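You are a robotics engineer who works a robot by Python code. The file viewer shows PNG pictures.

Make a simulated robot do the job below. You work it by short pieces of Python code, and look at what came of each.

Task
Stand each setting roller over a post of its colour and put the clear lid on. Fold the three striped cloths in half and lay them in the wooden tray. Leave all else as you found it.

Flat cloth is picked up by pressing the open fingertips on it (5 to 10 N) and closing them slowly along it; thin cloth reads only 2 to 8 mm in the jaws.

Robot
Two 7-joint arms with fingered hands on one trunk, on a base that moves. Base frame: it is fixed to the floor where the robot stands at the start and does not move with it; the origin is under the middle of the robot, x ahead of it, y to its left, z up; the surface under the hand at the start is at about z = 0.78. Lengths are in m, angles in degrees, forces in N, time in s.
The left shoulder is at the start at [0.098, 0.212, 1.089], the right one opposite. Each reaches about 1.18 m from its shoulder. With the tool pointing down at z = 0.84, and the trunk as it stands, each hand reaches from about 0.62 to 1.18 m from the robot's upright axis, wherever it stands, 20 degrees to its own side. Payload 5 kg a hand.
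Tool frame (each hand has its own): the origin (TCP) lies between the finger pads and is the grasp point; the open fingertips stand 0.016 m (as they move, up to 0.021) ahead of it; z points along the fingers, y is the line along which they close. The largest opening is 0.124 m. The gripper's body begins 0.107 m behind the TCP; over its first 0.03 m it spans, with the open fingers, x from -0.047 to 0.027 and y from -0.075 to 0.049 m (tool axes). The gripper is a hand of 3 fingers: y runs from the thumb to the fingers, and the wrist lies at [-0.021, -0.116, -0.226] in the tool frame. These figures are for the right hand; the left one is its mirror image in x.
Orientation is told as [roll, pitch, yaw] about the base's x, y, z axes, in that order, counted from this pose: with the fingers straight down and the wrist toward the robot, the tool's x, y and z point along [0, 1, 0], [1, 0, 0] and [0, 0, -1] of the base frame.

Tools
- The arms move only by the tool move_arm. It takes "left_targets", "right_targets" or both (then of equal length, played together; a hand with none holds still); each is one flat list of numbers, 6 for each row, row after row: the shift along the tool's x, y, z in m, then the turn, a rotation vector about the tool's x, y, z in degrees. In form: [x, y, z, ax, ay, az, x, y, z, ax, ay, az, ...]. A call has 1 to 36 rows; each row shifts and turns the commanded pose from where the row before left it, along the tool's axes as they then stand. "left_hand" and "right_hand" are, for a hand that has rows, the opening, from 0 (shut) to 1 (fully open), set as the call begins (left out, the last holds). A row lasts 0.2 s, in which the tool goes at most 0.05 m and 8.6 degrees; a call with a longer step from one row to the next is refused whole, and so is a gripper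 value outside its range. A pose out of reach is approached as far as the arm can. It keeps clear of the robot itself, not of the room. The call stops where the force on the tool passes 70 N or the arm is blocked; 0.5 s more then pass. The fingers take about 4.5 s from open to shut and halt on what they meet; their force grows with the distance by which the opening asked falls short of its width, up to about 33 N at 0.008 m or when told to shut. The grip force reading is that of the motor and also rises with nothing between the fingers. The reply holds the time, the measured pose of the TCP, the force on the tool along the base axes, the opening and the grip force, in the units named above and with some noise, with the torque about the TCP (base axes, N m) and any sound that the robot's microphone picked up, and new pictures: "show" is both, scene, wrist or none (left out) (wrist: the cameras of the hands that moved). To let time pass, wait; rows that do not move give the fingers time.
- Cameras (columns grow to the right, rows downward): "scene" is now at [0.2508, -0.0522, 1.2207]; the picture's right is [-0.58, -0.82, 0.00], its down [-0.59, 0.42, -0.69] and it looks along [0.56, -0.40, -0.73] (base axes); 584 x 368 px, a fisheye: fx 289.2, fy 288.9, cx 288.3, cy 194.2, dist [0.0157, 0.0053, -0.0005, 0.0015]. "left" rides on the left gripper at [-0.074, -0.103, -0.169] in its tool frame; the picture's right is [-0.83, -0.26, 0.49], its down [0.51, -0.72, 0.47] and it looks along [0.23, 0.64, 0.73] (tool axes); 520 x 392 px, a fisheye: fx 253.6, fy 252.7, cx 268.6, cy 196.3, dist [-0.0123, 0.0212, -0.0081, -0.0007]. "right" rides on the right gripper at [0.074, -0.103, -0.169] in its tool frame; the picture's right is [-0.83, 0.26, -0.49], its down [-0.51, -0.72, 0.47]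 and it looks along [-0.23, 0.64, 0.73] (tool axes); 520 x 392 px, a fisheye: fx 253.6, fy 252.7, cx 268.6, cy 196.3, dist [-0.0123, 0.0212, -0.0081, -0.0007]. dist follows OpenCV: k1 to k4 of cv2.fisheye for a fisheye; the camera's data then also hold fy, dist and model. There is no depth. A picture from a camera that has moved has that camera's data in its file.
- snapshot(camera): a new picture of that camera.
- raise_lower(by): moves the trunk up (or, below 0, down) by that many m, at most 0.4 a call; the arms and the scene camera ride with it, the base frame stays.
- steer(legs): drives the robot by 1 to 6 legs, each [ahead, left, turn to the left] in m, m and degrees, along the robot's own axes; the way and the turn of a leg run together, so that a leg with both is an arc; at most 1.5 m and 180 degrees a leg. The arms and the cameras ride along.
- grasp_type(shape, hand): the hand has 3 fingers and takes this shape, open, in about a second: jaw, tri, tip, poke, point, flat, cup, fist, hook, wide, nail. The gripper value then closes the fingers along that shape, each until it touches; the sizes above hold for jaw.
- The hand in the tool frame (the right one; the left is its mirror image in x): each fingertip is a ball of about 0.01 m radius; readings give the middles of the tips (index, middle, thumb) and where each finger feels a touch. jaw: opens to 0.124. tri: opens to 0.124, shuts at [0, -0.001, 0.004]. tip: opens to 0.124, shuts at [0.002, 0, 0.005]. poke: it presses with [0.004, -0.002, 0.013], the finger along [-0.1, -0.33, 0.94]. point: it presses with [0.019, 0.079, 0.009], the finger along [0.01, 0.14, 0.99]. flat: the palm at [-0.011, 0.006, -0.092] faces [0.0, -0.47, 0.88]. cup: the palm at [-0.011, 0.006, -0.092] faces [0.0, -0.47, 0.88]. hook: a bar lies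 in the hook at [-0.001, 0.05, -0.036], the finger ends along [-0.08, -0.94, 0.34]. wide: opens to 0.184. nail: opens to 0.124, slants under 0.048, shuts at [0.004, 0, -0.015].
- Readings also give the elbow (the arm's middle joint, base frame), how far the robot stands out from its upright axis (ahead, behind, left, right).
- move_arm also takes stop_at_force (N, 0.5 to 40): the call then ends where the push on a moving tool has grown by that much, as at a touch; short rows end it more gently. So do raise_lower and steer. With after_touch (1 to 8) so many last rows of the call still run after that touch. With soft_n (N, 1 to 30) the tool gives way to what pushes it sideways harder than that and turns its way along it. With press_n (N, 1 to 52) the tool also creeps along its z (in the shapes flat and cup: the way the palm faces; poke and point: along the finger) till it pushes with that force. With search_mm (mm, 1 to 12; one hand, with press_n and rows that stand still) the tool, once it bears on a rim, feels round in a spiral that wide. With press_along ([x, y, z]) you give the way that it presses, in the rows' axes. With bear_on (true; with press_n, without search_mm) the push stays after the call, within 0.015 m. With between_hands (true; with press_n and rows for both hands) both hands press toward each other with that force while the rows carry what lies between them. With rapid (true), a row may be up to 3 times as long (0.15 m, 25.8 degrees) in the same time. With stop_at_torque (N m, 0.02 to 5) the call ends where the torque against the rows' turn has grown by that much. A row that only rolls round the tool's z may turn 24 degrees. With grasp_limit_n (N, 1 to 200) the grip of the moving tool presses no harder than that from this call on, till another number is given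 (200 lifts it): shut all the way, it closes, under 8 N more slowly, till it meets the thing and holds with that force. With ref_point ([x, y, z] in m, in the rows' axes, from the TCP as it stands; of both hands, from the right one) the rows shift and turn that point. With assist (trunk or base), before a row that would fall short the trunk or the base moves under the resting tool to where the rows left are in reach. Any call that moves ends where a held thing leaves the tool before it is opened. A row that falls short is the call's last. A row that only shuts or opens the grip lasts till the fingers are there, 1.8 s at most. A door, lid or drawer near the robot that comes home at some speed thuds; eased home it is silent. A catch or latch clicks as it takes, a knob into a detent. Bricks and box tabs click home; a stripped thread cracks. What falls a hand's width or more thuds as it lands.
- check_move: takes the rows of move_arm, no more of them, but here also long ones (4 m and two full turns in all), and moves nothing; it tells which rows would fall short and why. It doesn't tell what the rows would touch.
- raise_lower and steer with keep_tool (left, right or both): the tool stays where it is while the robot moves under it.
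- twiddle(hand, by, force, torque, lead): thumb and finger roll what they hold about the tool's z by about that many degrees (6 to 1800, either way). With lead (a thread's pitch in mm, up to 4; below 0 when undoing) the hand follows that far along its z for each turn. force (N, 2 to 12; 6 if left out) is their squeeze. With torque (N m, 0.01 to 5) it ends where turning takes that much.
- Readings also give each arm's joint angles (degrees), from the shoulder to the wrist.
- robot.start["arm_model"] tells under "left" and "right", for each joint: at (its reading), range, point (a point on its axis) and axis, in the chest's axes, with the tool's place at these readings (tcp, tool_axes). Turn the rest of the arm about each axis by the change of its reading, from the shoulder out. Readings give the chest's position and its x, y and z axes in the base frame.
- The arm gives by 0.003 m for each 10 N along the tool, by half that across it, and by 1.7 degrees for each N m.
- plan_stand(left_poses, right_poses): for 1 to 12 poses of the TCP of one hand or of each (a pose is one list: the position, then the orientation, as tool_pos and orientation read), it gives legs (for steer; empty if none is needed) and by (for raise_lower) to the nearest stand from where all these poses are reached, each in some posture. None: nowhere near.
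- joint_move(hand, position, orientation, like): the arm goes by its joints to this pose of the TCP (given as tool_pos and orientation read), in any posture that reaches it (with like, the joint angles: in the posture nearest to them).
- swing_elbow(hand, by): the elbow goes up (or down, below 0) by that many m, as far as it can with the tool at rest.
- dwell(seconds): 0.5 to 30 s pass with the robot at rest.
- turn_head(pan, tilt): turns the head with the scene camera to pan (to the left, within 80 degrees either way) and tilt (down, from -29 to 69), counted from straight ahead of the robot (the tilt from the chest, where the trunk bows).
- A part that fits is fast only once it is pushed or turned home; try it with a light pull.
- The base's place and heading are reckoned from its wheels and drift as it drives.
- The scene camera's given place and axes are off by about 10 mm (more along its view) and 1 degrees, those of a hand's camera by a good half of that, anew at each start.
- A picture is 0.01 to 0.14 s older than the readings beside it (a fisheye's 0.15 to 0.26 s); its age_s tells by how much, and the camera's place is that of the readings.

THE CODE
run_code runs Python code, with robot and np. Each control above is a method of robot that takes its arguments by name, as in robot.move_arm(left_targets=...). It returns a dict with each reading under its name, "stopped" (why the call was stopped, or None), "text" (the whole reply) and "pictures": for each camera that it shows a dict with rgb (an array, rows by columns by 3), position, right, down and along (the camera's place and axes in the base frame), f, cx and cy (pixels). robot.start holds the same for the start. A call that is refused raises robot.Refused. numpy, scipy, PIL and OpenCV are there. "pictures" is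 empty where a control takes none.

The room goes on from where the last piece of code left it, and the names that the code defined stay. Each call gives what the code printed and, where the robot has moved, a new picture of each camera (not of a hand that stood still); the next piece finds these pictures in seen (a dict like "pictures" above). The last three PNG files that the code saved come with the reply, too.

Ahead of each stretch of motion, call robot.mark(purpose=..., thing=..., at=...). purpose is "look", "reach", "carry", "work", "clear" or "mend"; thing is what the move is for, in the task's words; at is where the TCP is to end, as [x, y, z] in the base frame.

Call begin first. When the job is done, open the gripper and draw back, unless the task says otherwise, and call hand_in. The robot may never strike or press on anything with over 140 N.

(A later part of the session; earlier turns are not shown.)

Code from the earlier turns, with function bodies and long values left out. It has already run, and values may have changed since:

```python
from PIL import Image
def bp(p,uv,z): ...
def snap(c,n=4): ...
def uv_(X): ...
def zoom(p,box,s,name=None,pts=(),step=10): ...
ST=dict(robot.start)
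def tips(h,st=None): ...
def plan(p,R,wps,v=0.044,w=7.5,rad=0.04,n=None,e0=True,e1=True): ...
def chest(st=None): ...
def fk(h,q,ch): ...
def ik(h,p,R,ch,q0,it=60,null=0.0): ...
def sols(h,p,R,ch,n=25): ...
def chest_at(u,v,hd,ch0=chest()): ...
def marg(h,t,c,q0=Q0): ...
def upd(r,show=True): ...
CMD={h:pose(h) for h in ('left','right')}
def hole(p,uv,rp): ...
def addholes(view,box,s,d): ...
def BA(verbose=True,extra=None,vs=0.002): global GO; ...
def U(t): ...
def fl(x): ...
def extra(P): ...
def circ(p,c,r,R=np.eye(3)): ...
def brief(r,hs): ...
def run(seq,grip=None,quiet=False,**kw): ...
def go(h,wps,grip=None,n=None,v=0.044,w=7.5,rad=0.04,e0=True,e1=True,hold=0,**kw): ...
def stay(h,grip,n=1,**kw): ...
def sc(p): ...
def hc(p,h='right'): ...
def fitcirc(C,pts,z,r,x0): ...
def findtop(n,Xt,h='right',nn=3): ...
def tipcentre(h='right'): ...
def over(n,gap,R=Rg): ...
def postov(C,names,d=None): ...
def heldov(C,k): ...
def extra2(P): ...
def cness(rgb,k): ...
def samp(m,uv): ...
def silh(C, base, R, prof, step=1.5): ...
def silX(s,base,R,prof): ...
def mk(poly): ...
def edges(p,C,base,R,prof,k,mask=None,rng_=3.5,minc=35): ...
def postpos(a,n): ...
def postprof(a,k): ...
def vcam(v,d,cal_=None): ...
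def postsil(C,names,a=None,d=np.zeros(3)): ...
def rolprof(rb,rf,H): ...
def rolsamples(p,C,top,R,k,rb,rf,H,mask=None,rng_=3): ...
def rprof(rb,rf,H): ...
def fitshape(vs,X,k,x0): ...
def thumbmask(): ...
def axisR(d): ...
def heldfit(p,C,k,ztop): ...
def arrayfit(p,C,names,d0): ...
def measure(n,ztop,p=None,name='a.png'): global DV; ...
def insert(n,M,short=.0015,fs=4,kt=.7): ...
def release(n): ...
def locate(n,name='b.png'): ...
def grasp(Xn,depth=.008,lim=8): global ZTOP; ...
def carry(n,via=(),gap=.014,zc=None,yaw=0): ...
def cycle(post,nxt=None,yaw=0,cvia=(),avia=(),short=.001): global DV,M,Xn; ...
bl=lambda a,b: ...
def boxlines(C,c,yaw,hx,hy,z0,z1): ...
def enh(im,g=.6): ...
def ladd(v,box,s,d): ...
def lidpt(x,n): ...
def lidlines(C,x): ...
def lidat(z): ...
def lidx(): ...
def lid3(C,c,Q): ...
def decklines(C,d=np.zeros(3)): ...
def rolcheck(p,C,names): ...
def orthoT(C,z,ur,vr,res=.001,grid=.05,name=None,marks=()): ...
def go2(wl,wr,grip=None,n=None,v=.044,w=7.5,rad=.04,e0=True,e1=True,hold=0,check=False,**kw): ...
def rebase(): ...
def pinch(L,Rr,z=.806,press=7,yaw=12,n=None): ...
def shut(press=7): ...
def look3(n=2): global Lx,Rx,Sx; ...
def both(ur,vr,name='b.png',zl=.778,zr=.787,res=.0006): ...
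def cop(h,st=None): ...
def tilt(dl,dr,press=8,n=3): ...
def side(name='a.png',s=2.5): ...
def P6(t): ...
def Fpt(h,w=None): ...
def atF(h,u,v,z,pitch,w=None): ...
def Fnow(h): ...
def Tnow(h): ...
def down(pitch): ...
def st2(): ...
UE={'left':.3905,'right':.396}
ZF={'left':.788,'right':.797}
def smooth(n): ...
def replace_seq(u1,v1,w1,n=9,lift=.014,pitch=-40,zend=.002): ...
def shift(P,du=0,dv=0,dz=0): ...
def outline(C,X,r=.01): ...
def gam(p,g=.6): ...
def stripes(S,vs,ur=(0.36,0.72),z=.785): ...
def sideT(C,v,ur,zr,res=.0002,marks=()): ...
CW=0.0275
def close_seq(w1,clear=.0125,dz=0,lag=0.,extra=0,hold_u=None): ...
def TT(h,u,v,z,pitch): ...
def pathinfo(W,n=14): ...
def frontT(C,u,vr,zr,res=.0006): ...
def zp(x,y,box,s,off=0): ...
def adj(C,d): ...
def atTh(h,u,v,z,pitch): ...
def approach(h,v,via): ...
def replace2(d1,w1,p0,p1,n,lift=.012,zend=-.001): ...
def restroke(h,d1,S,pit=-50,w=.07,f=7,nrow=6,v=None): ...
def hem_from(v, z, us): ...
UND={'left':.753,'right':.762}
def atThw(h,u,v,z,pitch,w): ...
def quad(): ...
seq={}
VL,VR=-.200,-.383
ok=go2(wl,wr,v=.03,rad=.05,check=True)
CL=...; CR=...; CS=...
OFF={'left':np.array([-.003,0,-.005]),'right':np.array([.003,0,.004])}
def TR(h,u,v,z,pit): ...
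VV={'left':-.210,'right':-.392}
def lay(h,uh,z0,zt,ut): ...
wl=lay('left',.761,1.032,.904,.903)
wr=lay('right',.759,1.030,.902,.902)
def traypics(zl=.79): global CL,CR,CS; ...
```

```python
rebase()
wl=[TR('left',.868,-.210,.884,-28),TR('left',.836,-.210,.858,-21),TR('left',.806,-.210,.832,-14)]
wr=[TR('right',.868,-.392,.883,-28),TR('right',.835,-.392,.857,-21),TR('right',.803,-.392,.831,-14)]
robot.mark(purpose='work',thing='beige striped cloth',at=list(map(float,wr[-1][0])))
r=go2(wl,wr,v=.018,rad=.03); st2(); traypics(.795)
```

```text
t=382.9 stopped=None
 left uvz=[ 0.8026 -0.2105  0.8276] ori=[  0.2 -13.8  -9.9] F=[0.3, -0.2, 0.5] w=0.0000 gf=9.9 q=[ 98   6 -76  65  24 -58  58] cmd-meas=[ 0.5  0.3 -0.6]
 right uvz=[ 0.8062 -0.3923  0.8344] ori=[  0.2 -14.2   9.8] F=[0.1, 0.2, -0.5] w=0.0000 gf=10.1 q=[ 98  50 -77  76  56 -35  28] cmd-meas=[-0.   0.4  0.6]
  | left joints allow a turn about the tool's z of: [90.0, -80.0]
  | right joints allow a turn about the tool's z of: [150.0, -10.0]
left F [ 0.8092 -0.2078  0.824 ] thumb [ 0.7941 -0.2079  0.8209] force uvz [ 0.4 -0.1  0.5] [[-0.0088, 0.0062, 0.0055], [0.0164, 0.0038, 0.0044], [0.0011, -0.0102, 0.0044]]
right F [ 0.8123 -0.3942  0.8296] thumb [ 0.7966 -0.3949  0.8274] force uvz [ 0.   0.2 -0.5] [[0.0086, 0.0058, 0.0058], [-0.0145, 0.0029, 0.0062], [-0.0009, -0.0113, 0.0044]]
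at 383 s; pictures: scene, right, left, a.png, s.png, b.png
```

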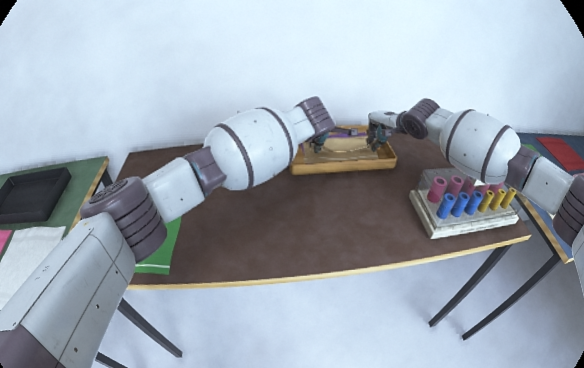

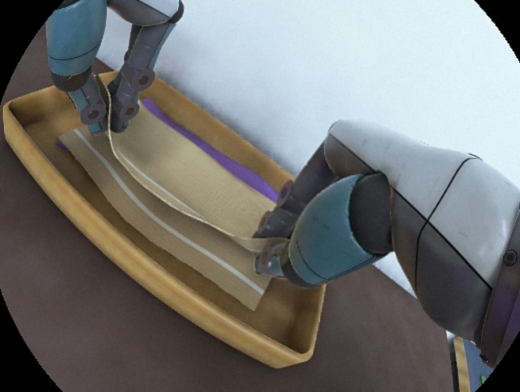

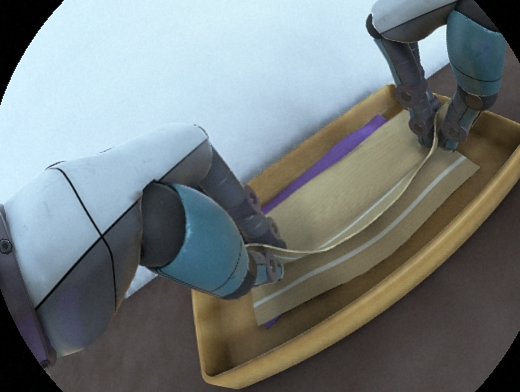

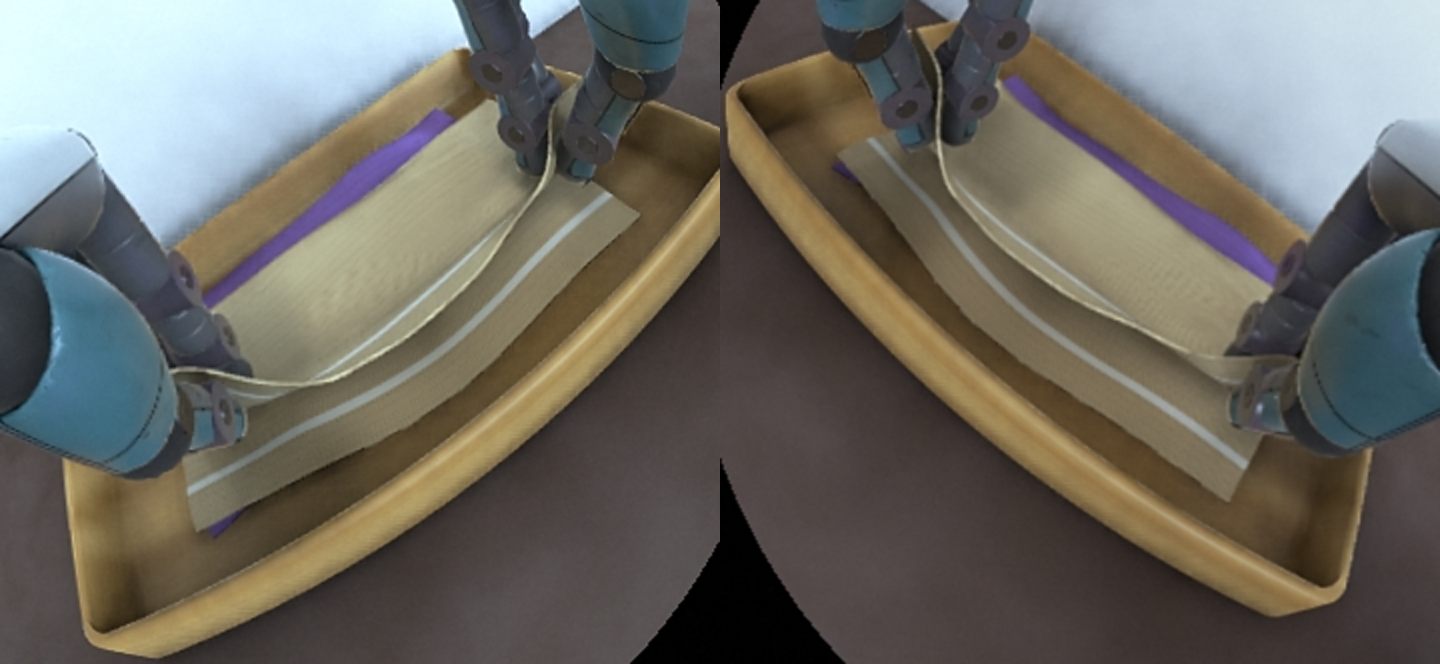

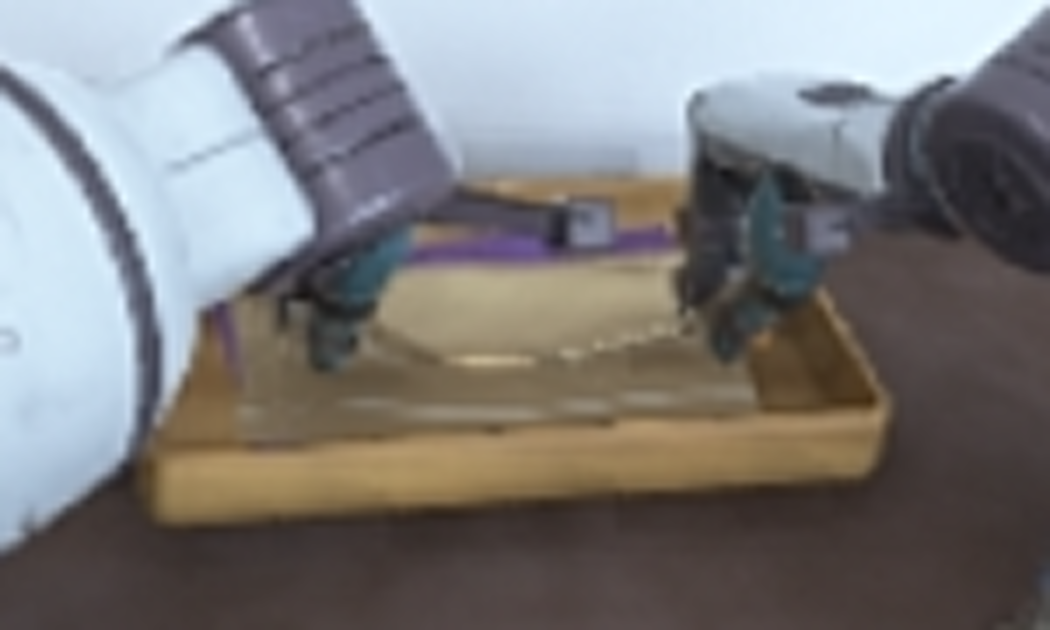

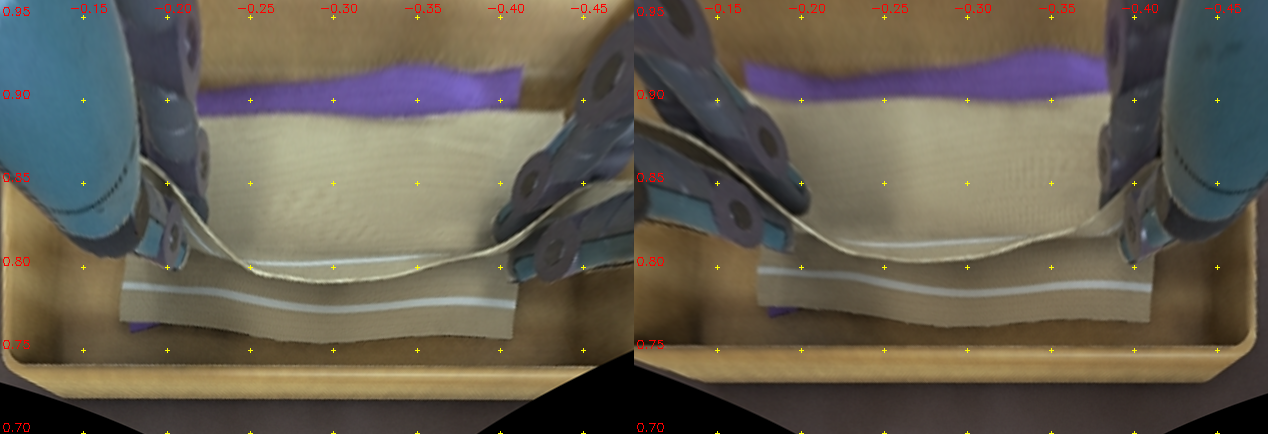

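```python
rebase()
r=go2([TR('left',.803,-.203,.828,-14)],[TR('right',.797,-.385,.828,-14)],n=2); rebase()
wl=[TR('left',.801,-.203,.831,-14),TR('left',.782,-.203,.852,-16),TR('left',.755,-.200,.905,-22)]
wr=[TR('right',.795,-.385,.831,-14),TR('right',.778,-.385,.852,-16),TR('right',.755,-.382,.905,-22)]
seq={'left':[CMD['left']]*2+plan(*CMD['left'],wl,n=7,rad=.015),'right':[CMD['right']]*2+plan(*CMD['right'],wr,n=7,rad=.015)}
robot.mark(purpose='clear',thing='beige striped cloth',at=list(map(float,wr[-1][0])))
r=run(seq,{h:.024/.124 for h in CMD}); traypics(.797)
```

```text
t=383.8 stopped=None
 left uvz=[ 0.7999 -0.2029  0.8229] ori=[  0.2 -13.8  -9.9] F=[0.1, -0.3, 0.3] w=0.0000 gf=9.6 q=[ 98   7 -76  66  24 -58  58] cmd-meas=[ 0.1 -0.1  0.1]
 right uvz=[ 0.8    -0.3853  0.832 ] ori=[ -0.2 -13.6   9.8] F=[0.0, 0.2, -0.4] w=0.0000 gf=10.5 q=[ 98  50 -77  77  55 -36  29] cmd-meas=[0.1 0.2 0. ]
  | left joints allow a turn about the tool's z of: [90.0, -80.0]
  | right joints allow a turn about the tool's z of: [150.0, -10.0]
t=386.8 stopped=None
 left uvz=[ 0.7522 -0.1998  0.9003] ori=[ -0.1 -22.1  -9.8] F=[0.5, 0.1, 0.5] w=0.0235 gf=0.0 q=[ 98  14 -76  84  16 -65  67] cmd-meas=[-0.3 -0.1 -0.3]
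 right uvz=[ 0.7579 -0.382   0.9095] ori=[  0.3 -22.1  10. ] F=[0.2, 0.5, -0.8] w=0.0235 gf=0.0 q=[ 95  58 -71  92  44 -36  40] cmd-meas=[ 0.1 -0.1 -0.5]
  | left joints allow a turn about the tool's z of: [150.0, -130.0]
  | right joints allow a turn about the tool's z of: [160.0, -10.0]
at 387 s; pictures: scene, right, left, a.png, s.png, b.png
```

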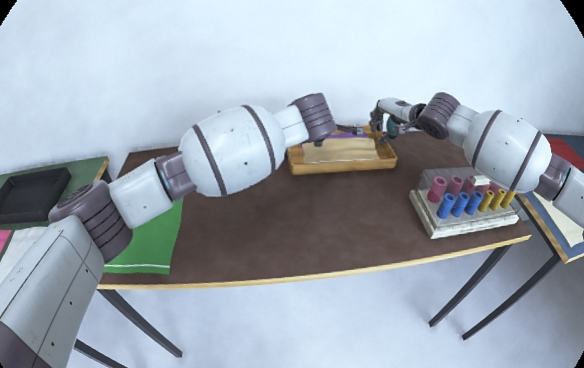

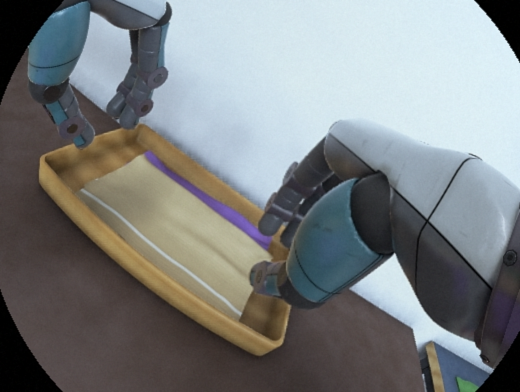

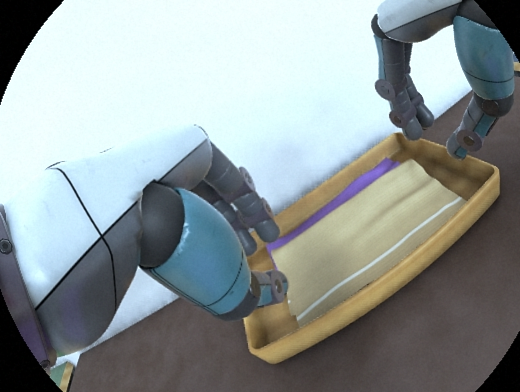

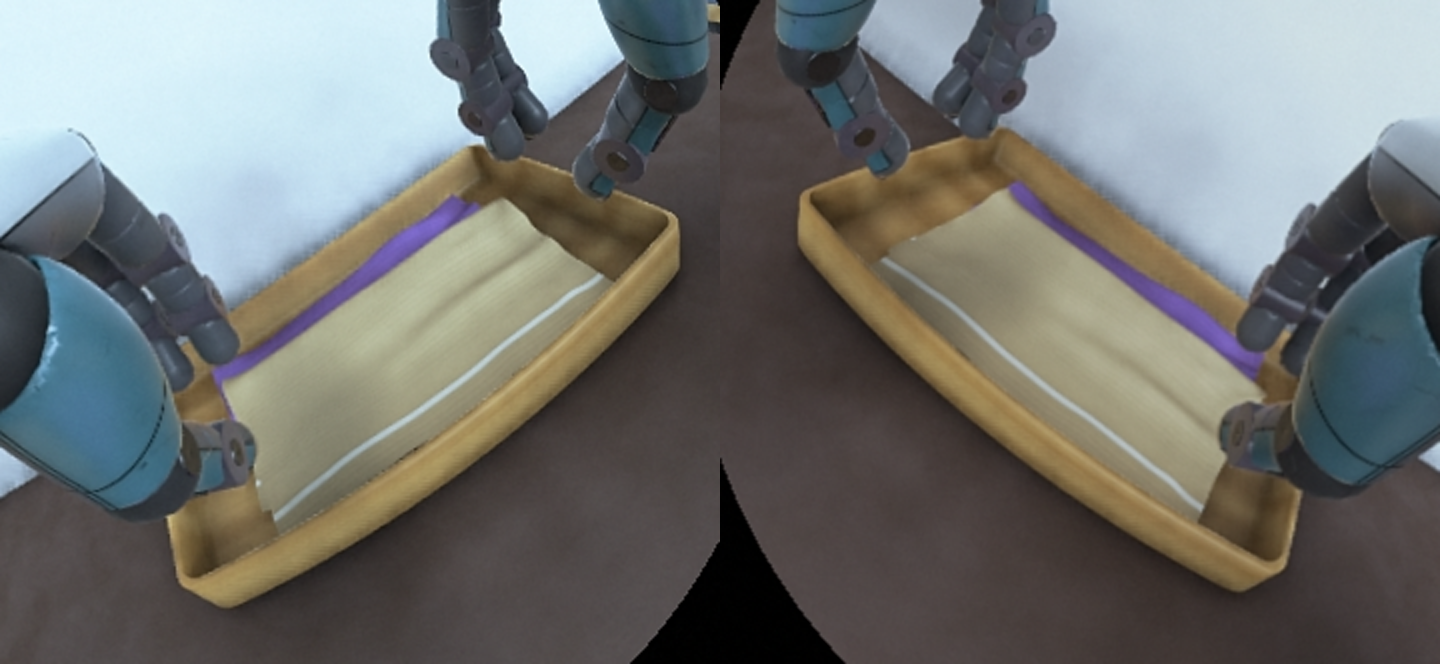

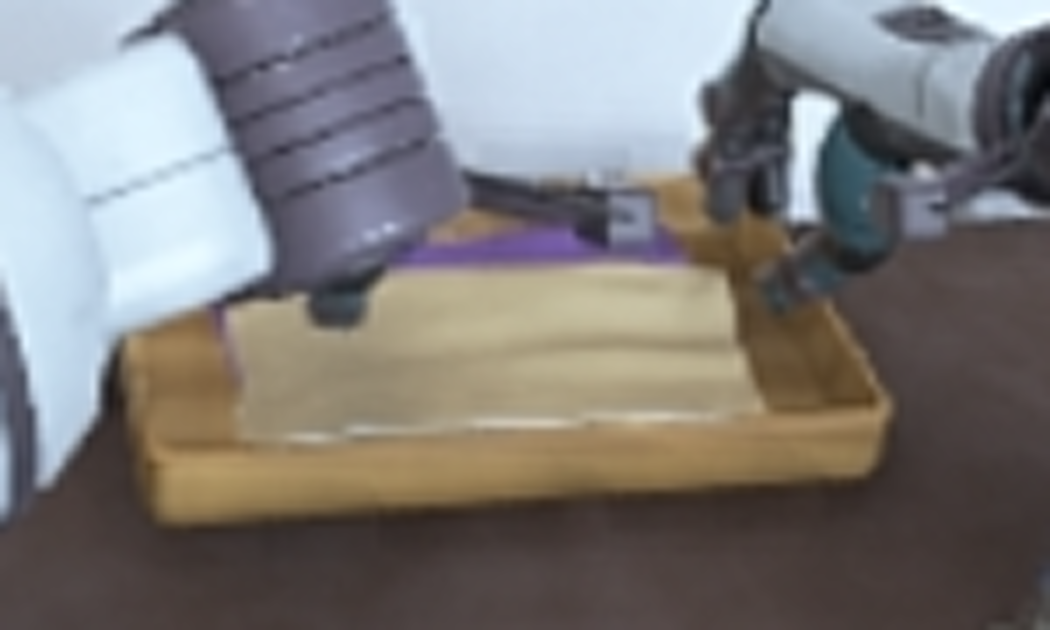

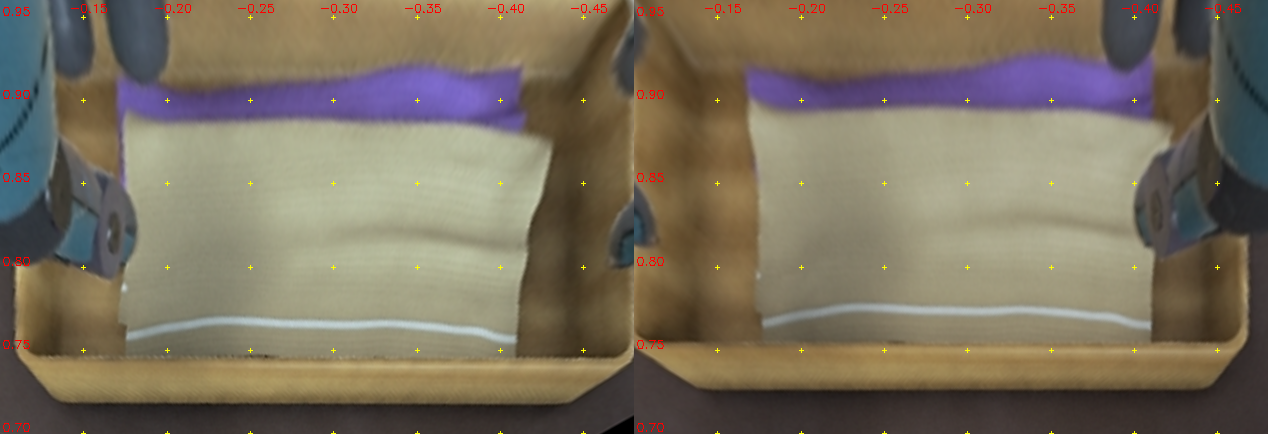

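```python
S4=snap('scene',6); C4=sc(S4)
Image.fromarray(zoom(S4,(20,240,220,368),6)).save('s.png')
for px in ((181,357),(178,358),(184,355)): print(px,uv_(bp(C4,np.array(px,float),0)).round(3))
for px in ((432,324),(465,338)): print(px,uv_(bp(C4,np.array(px,float),0)).round(3))
```

```text
(181, 357) [0.421 0.436 0.   ]
(178, 358) [ 0.416  0.451 -0.   ]
(184, 355) [0.431 0.421 0.   ]
(432, 324) [ 0.436 -0.799  0.   ]
(465, 338) [ 0.312 -0.957  0.   ]
at 387 s; pictures: s.png
```

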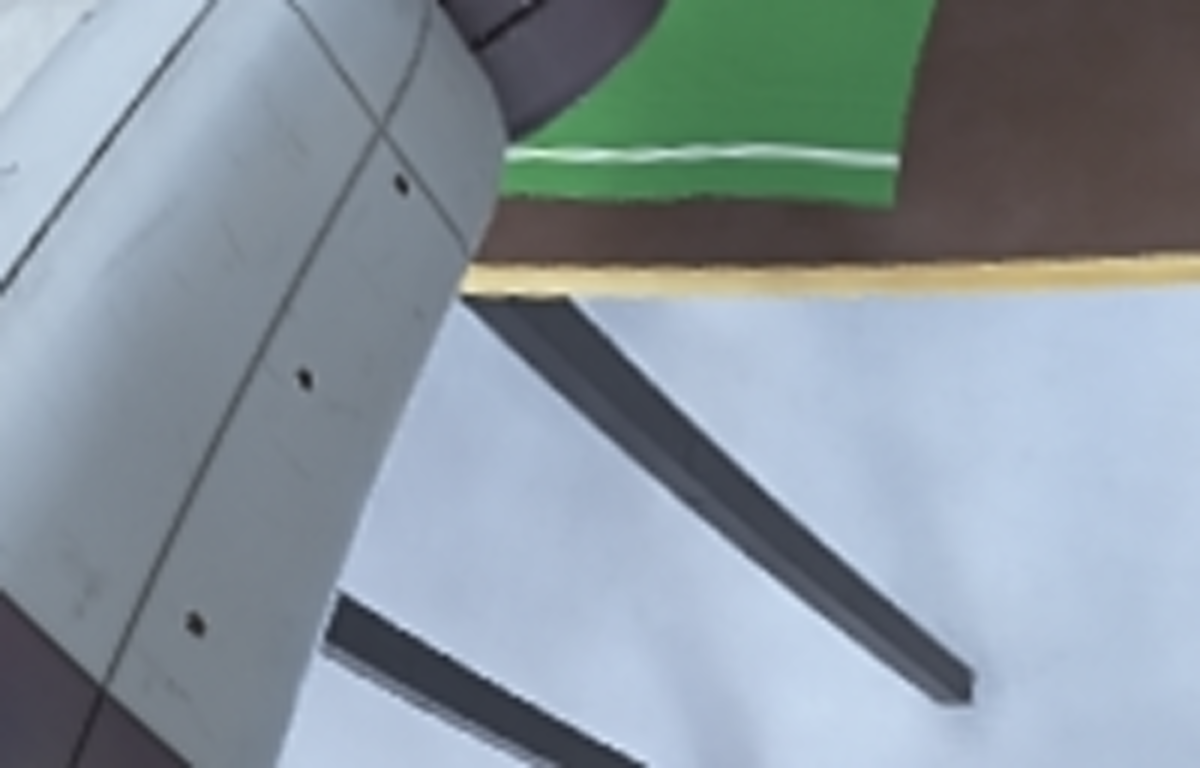

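```python
for px in ((176.9,356.7),(181.4,356.9),(181.9,351.6)): print(px,uv_(bp(C4,np.array(px,float),0)).round(3))
for px in ((36,330),(108,157)): print('neighbour',uv_(bp(C4,np.array(px,float),.783)).round(3))
rebase()
PIT=-45; WO=.10; VG={'left':.414,'right':.233}
def approach(h,v,via):
    e=UE[h]; z=ZF[h]
    return via+[atF(h,e+.10,v,z+.125,-44,WO),atF(h,e+.040,v,z+.085,PIT,WO),atF(h,e+.046,v,z+.030,PIT,WO),atF(h,e+.062,v,z+.016,PIT,WO)]
W={'left':approach('left',VG['left'],[TT('left',.62,.13,.925,-34)]),'right':approach('right',VG['right'],[TT('right',.626,-.052,.933,-34)])}
go2(W['left'],W['right'],v=.045,rad=.035,check=True)
pathinfo(W,12)
for h in W:
    ps=plan(*CMD[h],W[h],v=.045,rad=.035); print(len(ps),[uv_(P+R@np.array([0,-.061,.004]))[[0,2]].round(3).tolist() for P,R in ps])
```

```text
(176.9, 356.7) [0.422 0.457 0.   ]
(181.4, 356.9) [0.422 0.434 0.   ]
(181.9, 351.6) [0.449 0.433 0.   ]
neighbour [0.252 0.559 0.783]
neighbour [0.936 0.564 0.783]
every row is in reach
left fingertips at the last pose, as now bent (base frame): [[0.549, 0.213, 0.777], [0.562, 0.234, 0.776], [0.526, 0.238, 0.746]]
right fingertips at the last pose, as now bent (base frame): [[0.486, 0.056, 0.783], [0.482, 0.034, 0.784], [0.453, 0.056, 0.754]]
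left
   ([0.726, -0.135, 0.905], 45, 0, [0.53, -0.08, 1.06], [0.34, 0.32, 1.03])
   ([0.701, -0.071, 0.91], 41, 0, [0.5, -0.02, 1.06], [0.31, 0.38, 1.02])
   ([0.675, -0.007, 0.915], 33, 0, [0.47, 0.05, 1.06], [0.27, 0.44, 1.02])
   ([0.649, 0.057, 0.92], 27, 0, [0.44, 0.12, 1.05], [0.22, 0.5, 1.02])
   ([0.622, 0.121, 0.923], 23, 0, [0.41, 0.18, 1.05], [0.16, 0.55, 1.04])
   ([0.589, 0.182, 0.916], 19, 0, [0.37, 0.24, 1.03], [0.1, 0.59, 1.06])
   ([0.553, 0.24, 0.906], 16, 0, [0.33, 0.3, 1.01], [0.03, 0.62, 1.09])
   ([0.517, 0.299, 0.896], 16, 0, [0.29, 0.36, 1.0], [-0.02, 0.64, 1.14])
   ([0.481, 0.357, 0.886], 17, 0, [0.25, 0.42, 0.98], [-0.06, 0.65, 1.2])
   ([0.441, 0.411, 0.872], 19, 0, [0.21, 0.47, 0.95], [-0.08, 0.65, 1.24])
   ([0.39, 0.418, 0.828], 19, 0, [0.16, 0.48, 0.91], [-0.08, 0.65, 1.24])
   ([0.407, 0.418, 0.766], 21, 0, [0.17, 0.48, 0.84], [-0.06, 0.65, 1.18])
right
   ([0.732, -0.318, 0.914], 44, 0, [0.54, -0.37, 1.07], [0.18, -0.64, 1.08])
   ([0.707, -0.254, 0.919], 37, 0, [0.51, -0.31, 1.07], [0.19, -0.62, 1.05])
   ([0.681, -0.19, 0.923], 32, 0, [0.48, -0.25, 1.06], [0.21, -0.6, 1.03])
   ([0.656, -0.127, 0.928], 28, 0, [0.45, -0.19, 1.06], [0.23, -0.56, 1.0])
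   ([0.629, -0.063, 0.931], 26, 0, [0.41, -0.12, 1.06], [0.24, -0.52, 0.97])
   ([0.595, -0.003, 0.925], 24, 0, [0.38, -0.06, 1.04], [0.25, -0.48, 0.94])
   ([0.559, 0.054, 0.915], 23, 0, [0.34, -0.01, 1.02], [0.25, -0.43, 0.91])
   ([0.523, 0.112, 0.904], 24, 0, [0.3, 0.05, 1.0], [0.25, -0.37, 0.87])
   ([0.487, 0.17, 0.894], 27, 0, [0.26, 0.11, 0.99], [0.22, -0.31, 0.84])
   ([0.446, 0.222, 0.88], 27, 0, [0.21, 0.16, 0.96], [0.19, -0.25, 0.81])
   ([0.395, 0.229, 0.837], 27, 0, [0.16, 0.17, 0.91], [0.13, -0.25, 0.77])
   ([0.412, 0.229, 0.774], 28, 0, [0.18, 0.17, 0.85], [0.1, -0.26, 0.76])
21 [[0.691, 0.874], [0.679, 0.876], [0.664, 0.877], [0.648, 0.879], [0.633, 0.881], [0.618, 0.882], [0.603, 0.884], [0.587, 0.886], [0.571, 0.886], [0.551, 0.88], [0.529, 0.873], [0.508, 0.866], [0.487, 0.858], [0.465, 0.851], [0.444, 0.844], [0.423, 0.837], [0.395, 0.823], [0.36, 0.799], [0.348, 0.759], [0.356, 0.73], [0.367, 0.72]]
21 [[0.697, 0.883], [0.685, 0.885], [0.67, 0.886], [0.654, 0.888], [0.639, 0.889], [0.624, 0.891], [0.609, 0.892], [0.594, 0.894], [0.578, 0.894], [0.558, 0.889], [0.536, 0.881], [0.514, 0.874], [0.493, 0.867], [0.471, 0.86], [0.449, 0.852], [0.428, 0.845], [0.4, 0.831], [0.365, 0.807], [0.354, 0.767], [0.361, 0.738], [0.373, 0.728]]
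at 387 s; pictures: scene
```

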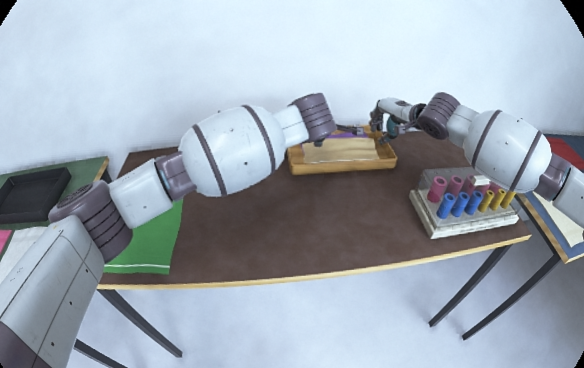

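```python
D0={'left':.086,'right':.084}
def approach(h,v,via):
    e=UE[h]; z=ZF[h]
    return via+[atF(h,e+.10,v,z+.125,-44,WO),atF(h,e+.045,v,z+.085,PIT,WO),atF(h,e+.055,v,z+.035,PIT,WO),atF(h,e+D0[h],v,z+.016,PIT,WO),atF(h,e+D0[h],v,z+.0005,PIT,WO)]
W={'left':approach('left',VG['left'],[TT('left',.62,.13,.925,-34)]),'right':approach('right',VG['right'],[TT('right',.626,-.052,.933,-34)])}
n=len(plan(*CMD['left'],W['left'][:-1],v=.045,rad=.03))
seq={h:plan(*CMD[h],W[h][:-1],n=n,rad=.03) for h in W}
for h in W: seq[h]+=[shift(W[h][-1],0,0,.006),W[h][-1]]
robot.mark(purpose='reach',thing='green striped cloth',at=list(map(float,W['right'][-1][0])))
r=run(seq,{h:WO/.124 for h in W},grasp_limit_n=200); st2()
look3(3); s0=stripes(Sx,[.40,.33,.25],ur=(.40,.72)); print(s0)
side('a.png',2); orthoT(sc(Sx),.785,(0.34,0.72),(.14,.52),res=.0005,name='o.png',marks=[uv_(t) for h in CMD for t in tips(h)[:2]])
```

```text
t=391.9 stopped=None
 left uvz=[0.4317 0.4194 0.7499] ori=[  0.1 -44.9 -10.3] F=[0.6, 0.7, 1.0] w=0.1008 gf=0.0 q=[ 59  88 -82 114 -78 -45 152] cmd-meas=[-1.3 -0.7  0.3]
 right uvz=[0.4318 0.2272 0.7567] ori=[ -0.2 -45.1  10. ] F=[0.3, 1.5, -0.8] w=0.1010 gf=0.0 q=[ 70   7 -93 104 -42 -87  86] cmd-meas=[2.8 0.6 2.1]
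  | left joints allow a turn about the tool's z of: [50.0, -180.0]
  | right joints allow a turn about the tool's z of: [110.0, -140.0]
left F [0.478  0.415  0.7883] thumb [0.3911 0.4266 0.7038] force uvz [0.3 0.9 1. ] [[-0.0081, 0.0599, 0.0051], [0.016, 0.06, 0.0059], [-0.0002, -0.0617, 0.0036]]
right F [0.4773 0.2321 0.7954] thumb [0.3926 0.2207 0.7112] force uvz [-0.3  1.5 -0.8] [[0.0092, 0.0589, 0.005], [-0.0154, 0.0603, 0.005], [0.0004, -0.0603, 0.0039]]
[(0.4, [np.float64(0.448), np.float64(0.67)]), (0.33, [np.float64(0.4465), np.float64(0.677)]), (0.25, [np.float64(0.4295), np.float64(0.493), np.float64(0.6715)])]
at 392 s; pictures: scene, right, left, a.png, o.png
```

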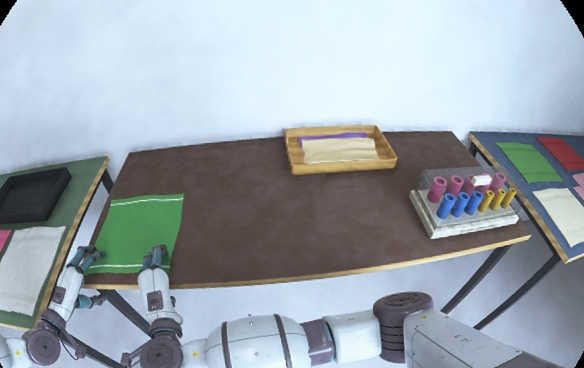

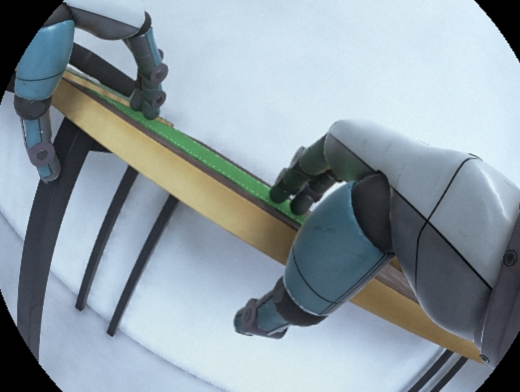

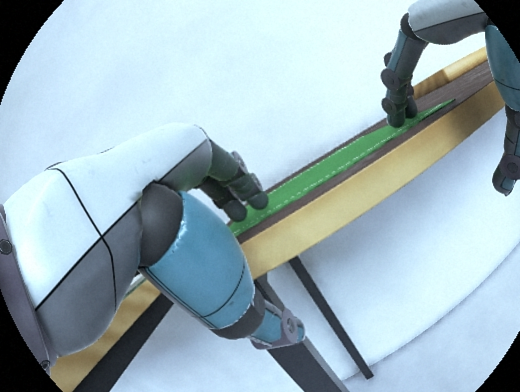

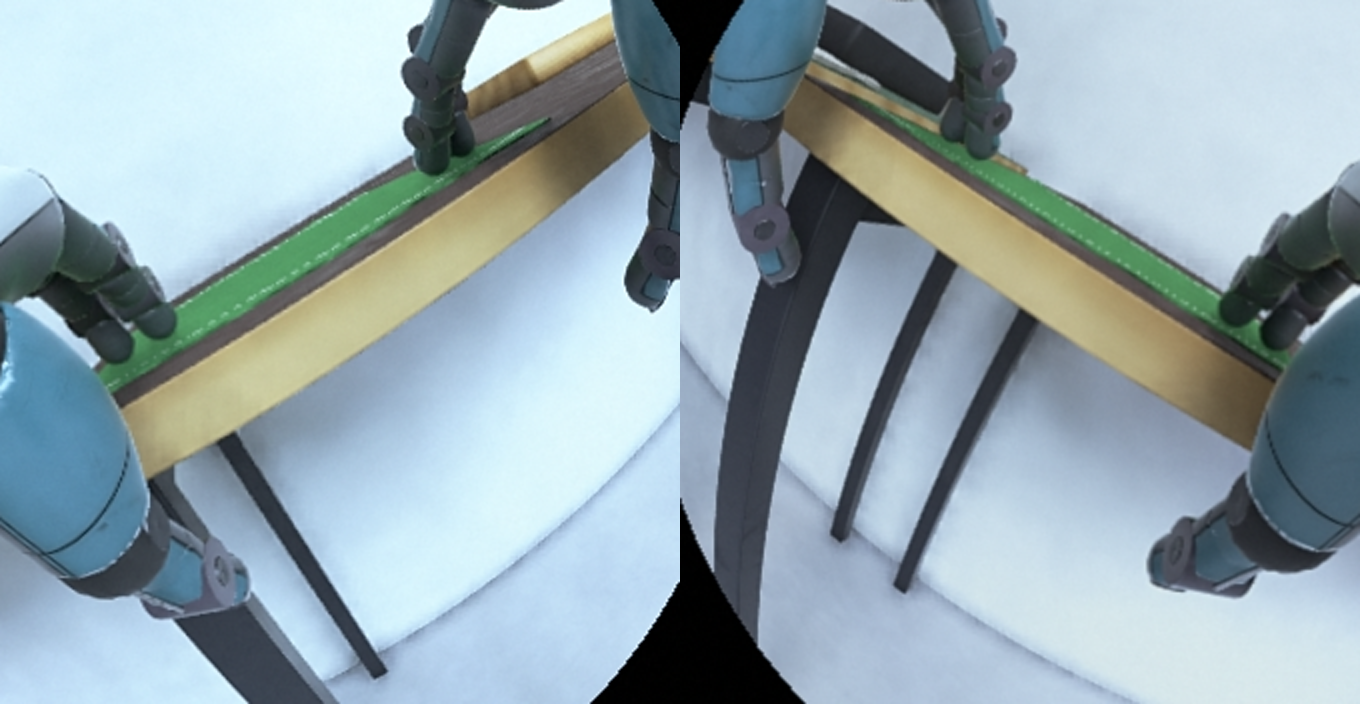

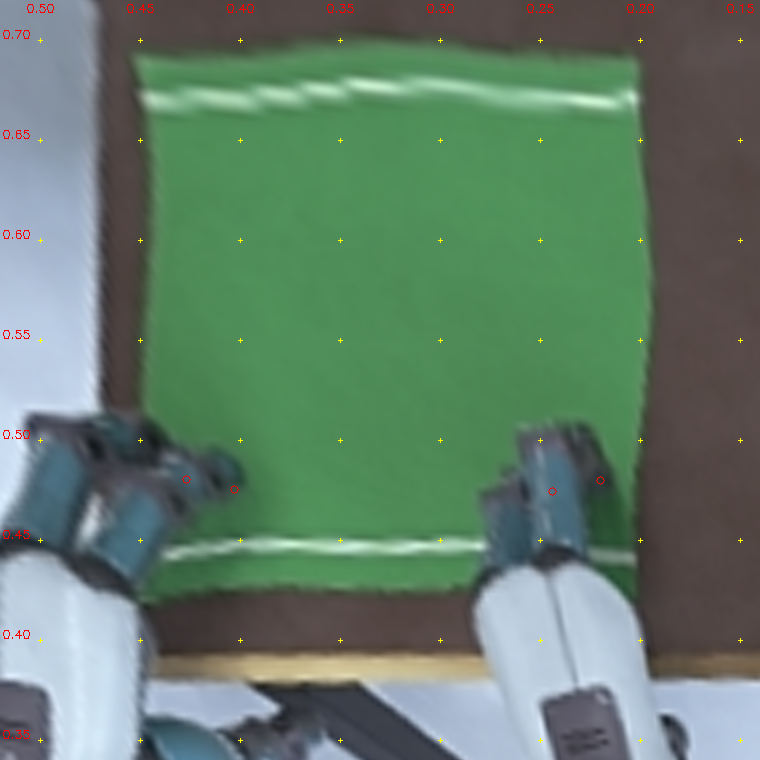

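```python
rebase()
S={'left':.058,'right':.054}
seq={h:[CMD[h]]*3+[shift(CMD[h],-S[h]*s) for s in np.linspace(0,1,13)[1:]] for h in CMD}
robot.mark(purpose='work',thing='green striped cloth',at=list(map(float,seq['right'][-1][0])))
r=run(seq,press_n=8,press_along=down(PIT)); st2()
def gpics():
    look3(3); print(stripes(Sx,[.39,.33,.28],ur=(.35,.72)))
    side('a.png',2); orthoT(sc(Sx),.785,(0.33,0.71),(.14,.52),res=.0005,name='o.png',marks=[uv_(t) for h in CMD for t in tips(h)[:2]])
gpics()
```

```text
t=395.5 stopped=None
 left uvz=[0.3755 0.4183 0.7463] ori=[  0.2 -45.6 -10.3] F=[6.2, -1.7, 10.3] w=0.1005 gf=0.1 q=[ 54  91 -84 117 -82 -52 153] cmd-meas=[0. 0. 0.]
 right uvz=[0.381  0.2264 0.7547] ori=[  0.  -45.9   9.8] F=[6.1, -1.0, 10.8] w=0.0988 gf=0.0 q=[ 66   6 -95 107 -47 -91  84] cmd-meas=[0. 0. 0.]
  | left joints allow a turn about the tool's z of: [70.0, -80.0]
  | right joints allow a turn about the tool's z of: [110.0, -150.0]
left F [0.421  0.4136 0.7854] thumb [0.3355 0.4254 0.6997] force uvz [ 6.4  0.8 10.3] [[-0.0081, 0.0599, 0.0051], [0.0151, 0.0597, 0.0054], [-0.0002, -0.0617, 0.0036]]
right F [0.4248 0.2304 0.7932] thumb [0.3423 0.2201 0.7087] force uvz [ 6.   1.4 10.8] [[0.0092, 0.0589, 0.005], [-0.0162, 0.0575, 0.0045], [0.0004, -0.0603, 0.0039]]
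[(0.39, [np.float64(0.3695), np.float64(0.383), np.float64(0.409), np.float64(0.6265)]), (0.33, [np.float64(0.3745), np.float64(0.38), np.float64(0.4055), np.float64(0.633)]), (0.28, [np.float64(0.3545), np.float64(0.3785), np.float64(0.405), np.float64(0.628)])]
at 395 s; pictures: scene, right, left, a.png, o.png
```

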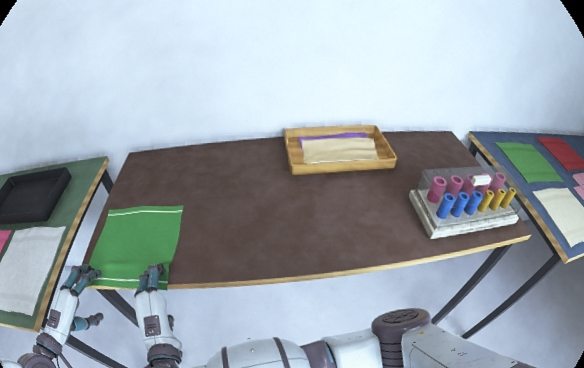

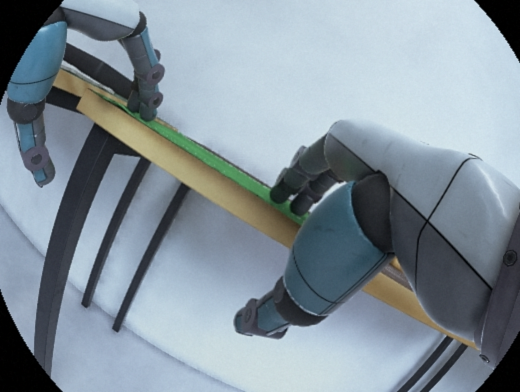

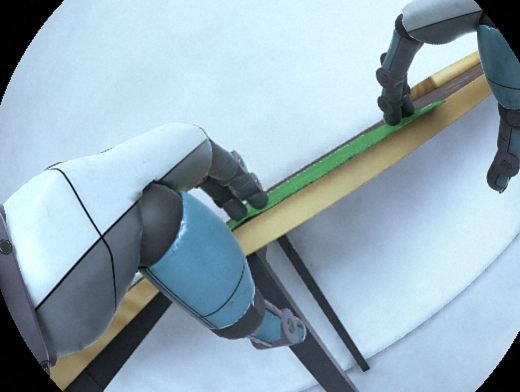

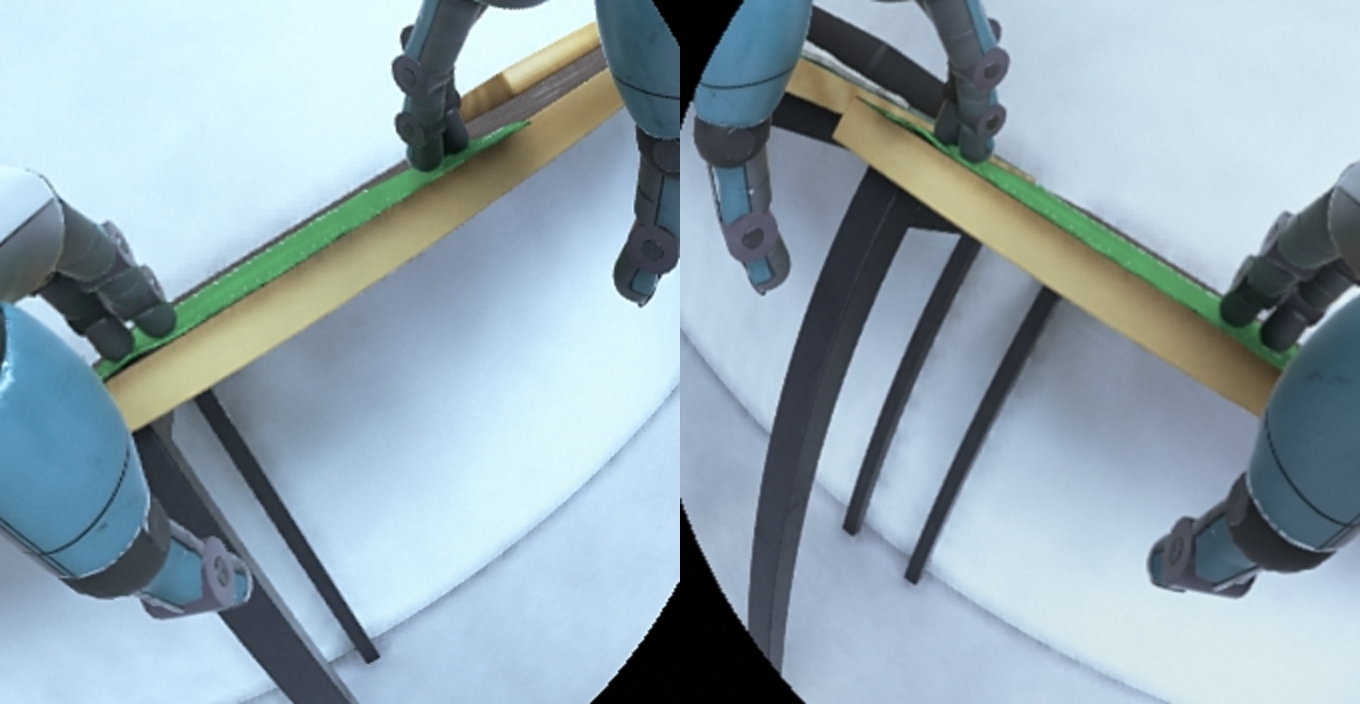

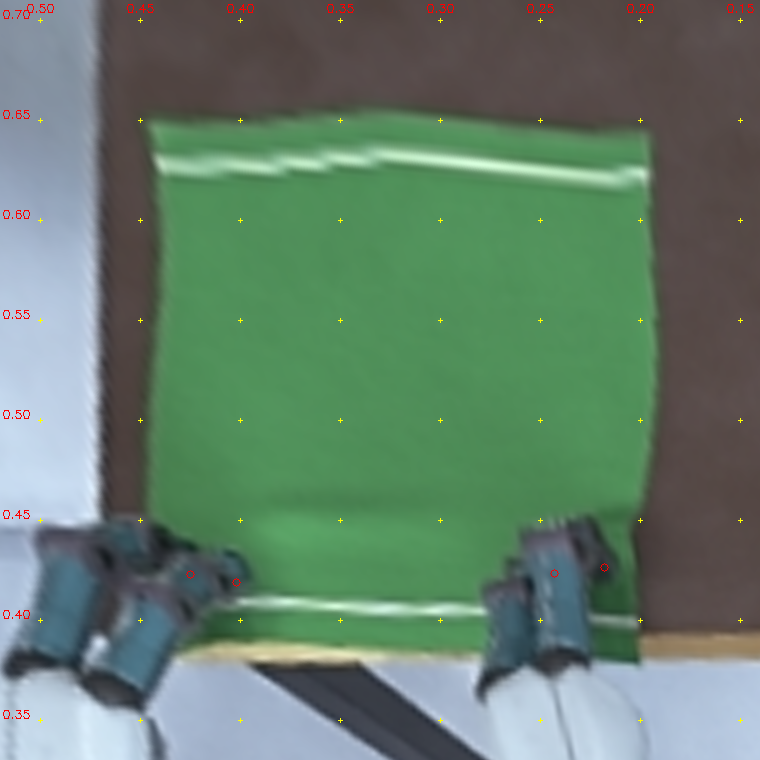

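```python
rebase(); h='left'; CMD[h]=shift(CMD[h],-.0015,0,-.003); F0=Fnow(h); u1=UE[h]+.047
pts=[(F0[0],.007),(u1-.002,.008),(u1,.004),(u1,0.)]
run({h:[atF(h,u,VG[h],ZF[h]+dz,PIT,WO) for u,dz in pts]}); rebase()
S={'left':.036,'right':.022}
seq={'left':[CMD['left']]*2+[shift(CMD['left'],-S['left']*s) for s in np.linspace(0,1,9)[1:]],
     'right':[CMD['right']]*5+[shift(CMD['right'],-S['right']*s) for s in np.linspace(0,1,6)[1:]]}
r=run(seq,press_n=8,press_along=down(PIT)); st2(); gpics()
```

```text
t=397.0 stopped=None
 left uvz=[0.3906 0.4183 0.7496] ori=[ -0.4 -44.3  -9.9] F=[0.8, 0.7, 0.9] w=0.1000 gf=0.1 q=[ 55  90 -82 117 -80 -49 152] cmd-meas=[ 1.  -0.5  0.1]
  | left joints allow a turn about the tool's z of: [60.0, -90.0]
t=399.5 stopped=None
 left uvz=[0.3566 0.4181 0.7465] ori=[ -0.4 -45.   -9.8] F=[6.2, -1.6, 9.3] w=0.1008 gf=0.1 q=[ 52  92 -84 118 -82 -53 153] cmd-meas=[0. 0. 0.]
 right uvz=[0.3594 0.2272 0.7535] ori=[  0.  -45.7  10.1] F=[5.9, -0.1, 7.3] w=0.0993 gf=0.0 q=[ 64   6 -96 108 -49 -92  84] cmd-meas=[0. 0. 0.]
  | left joints allow a turn about the tool's z of: [70.0, -80.0]
  | right joints allow a turn about the tool's z of: [110.0, -150.0]
left F [0.4026 0.4139 0.785 ] thumb [0.3161 0.4249 0.7003] force uvz [6.3 0.9 9.3] [[-0.0077, 0.0599, 0.0053], [0.0151, 0.0597, 0.0054], [-0.0002, -0.0617, 0.0036]]
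right F [0.4046 0.2311 0.7941] thumb [0.3206 0.2207 0.7076] force uvz [5.5 2.2 7.3] [[0.0082, 0.0602, 0.0035], [-0.0162, 0.0611, 0.0044], [0.0004, -0.0603, 0.0039]]
[(0.39, [np.float64(0.3645), np.float64(0.384), np.float64(0.605)]), (0.33, [np.float64(0.3825), np.float64(0.611)]), (0.28, [np.float64(0.363), np.float64(0.3825), np.float64(0.606)])]
at 400 s; pictures: scene, right, left, a.png, o.png
```

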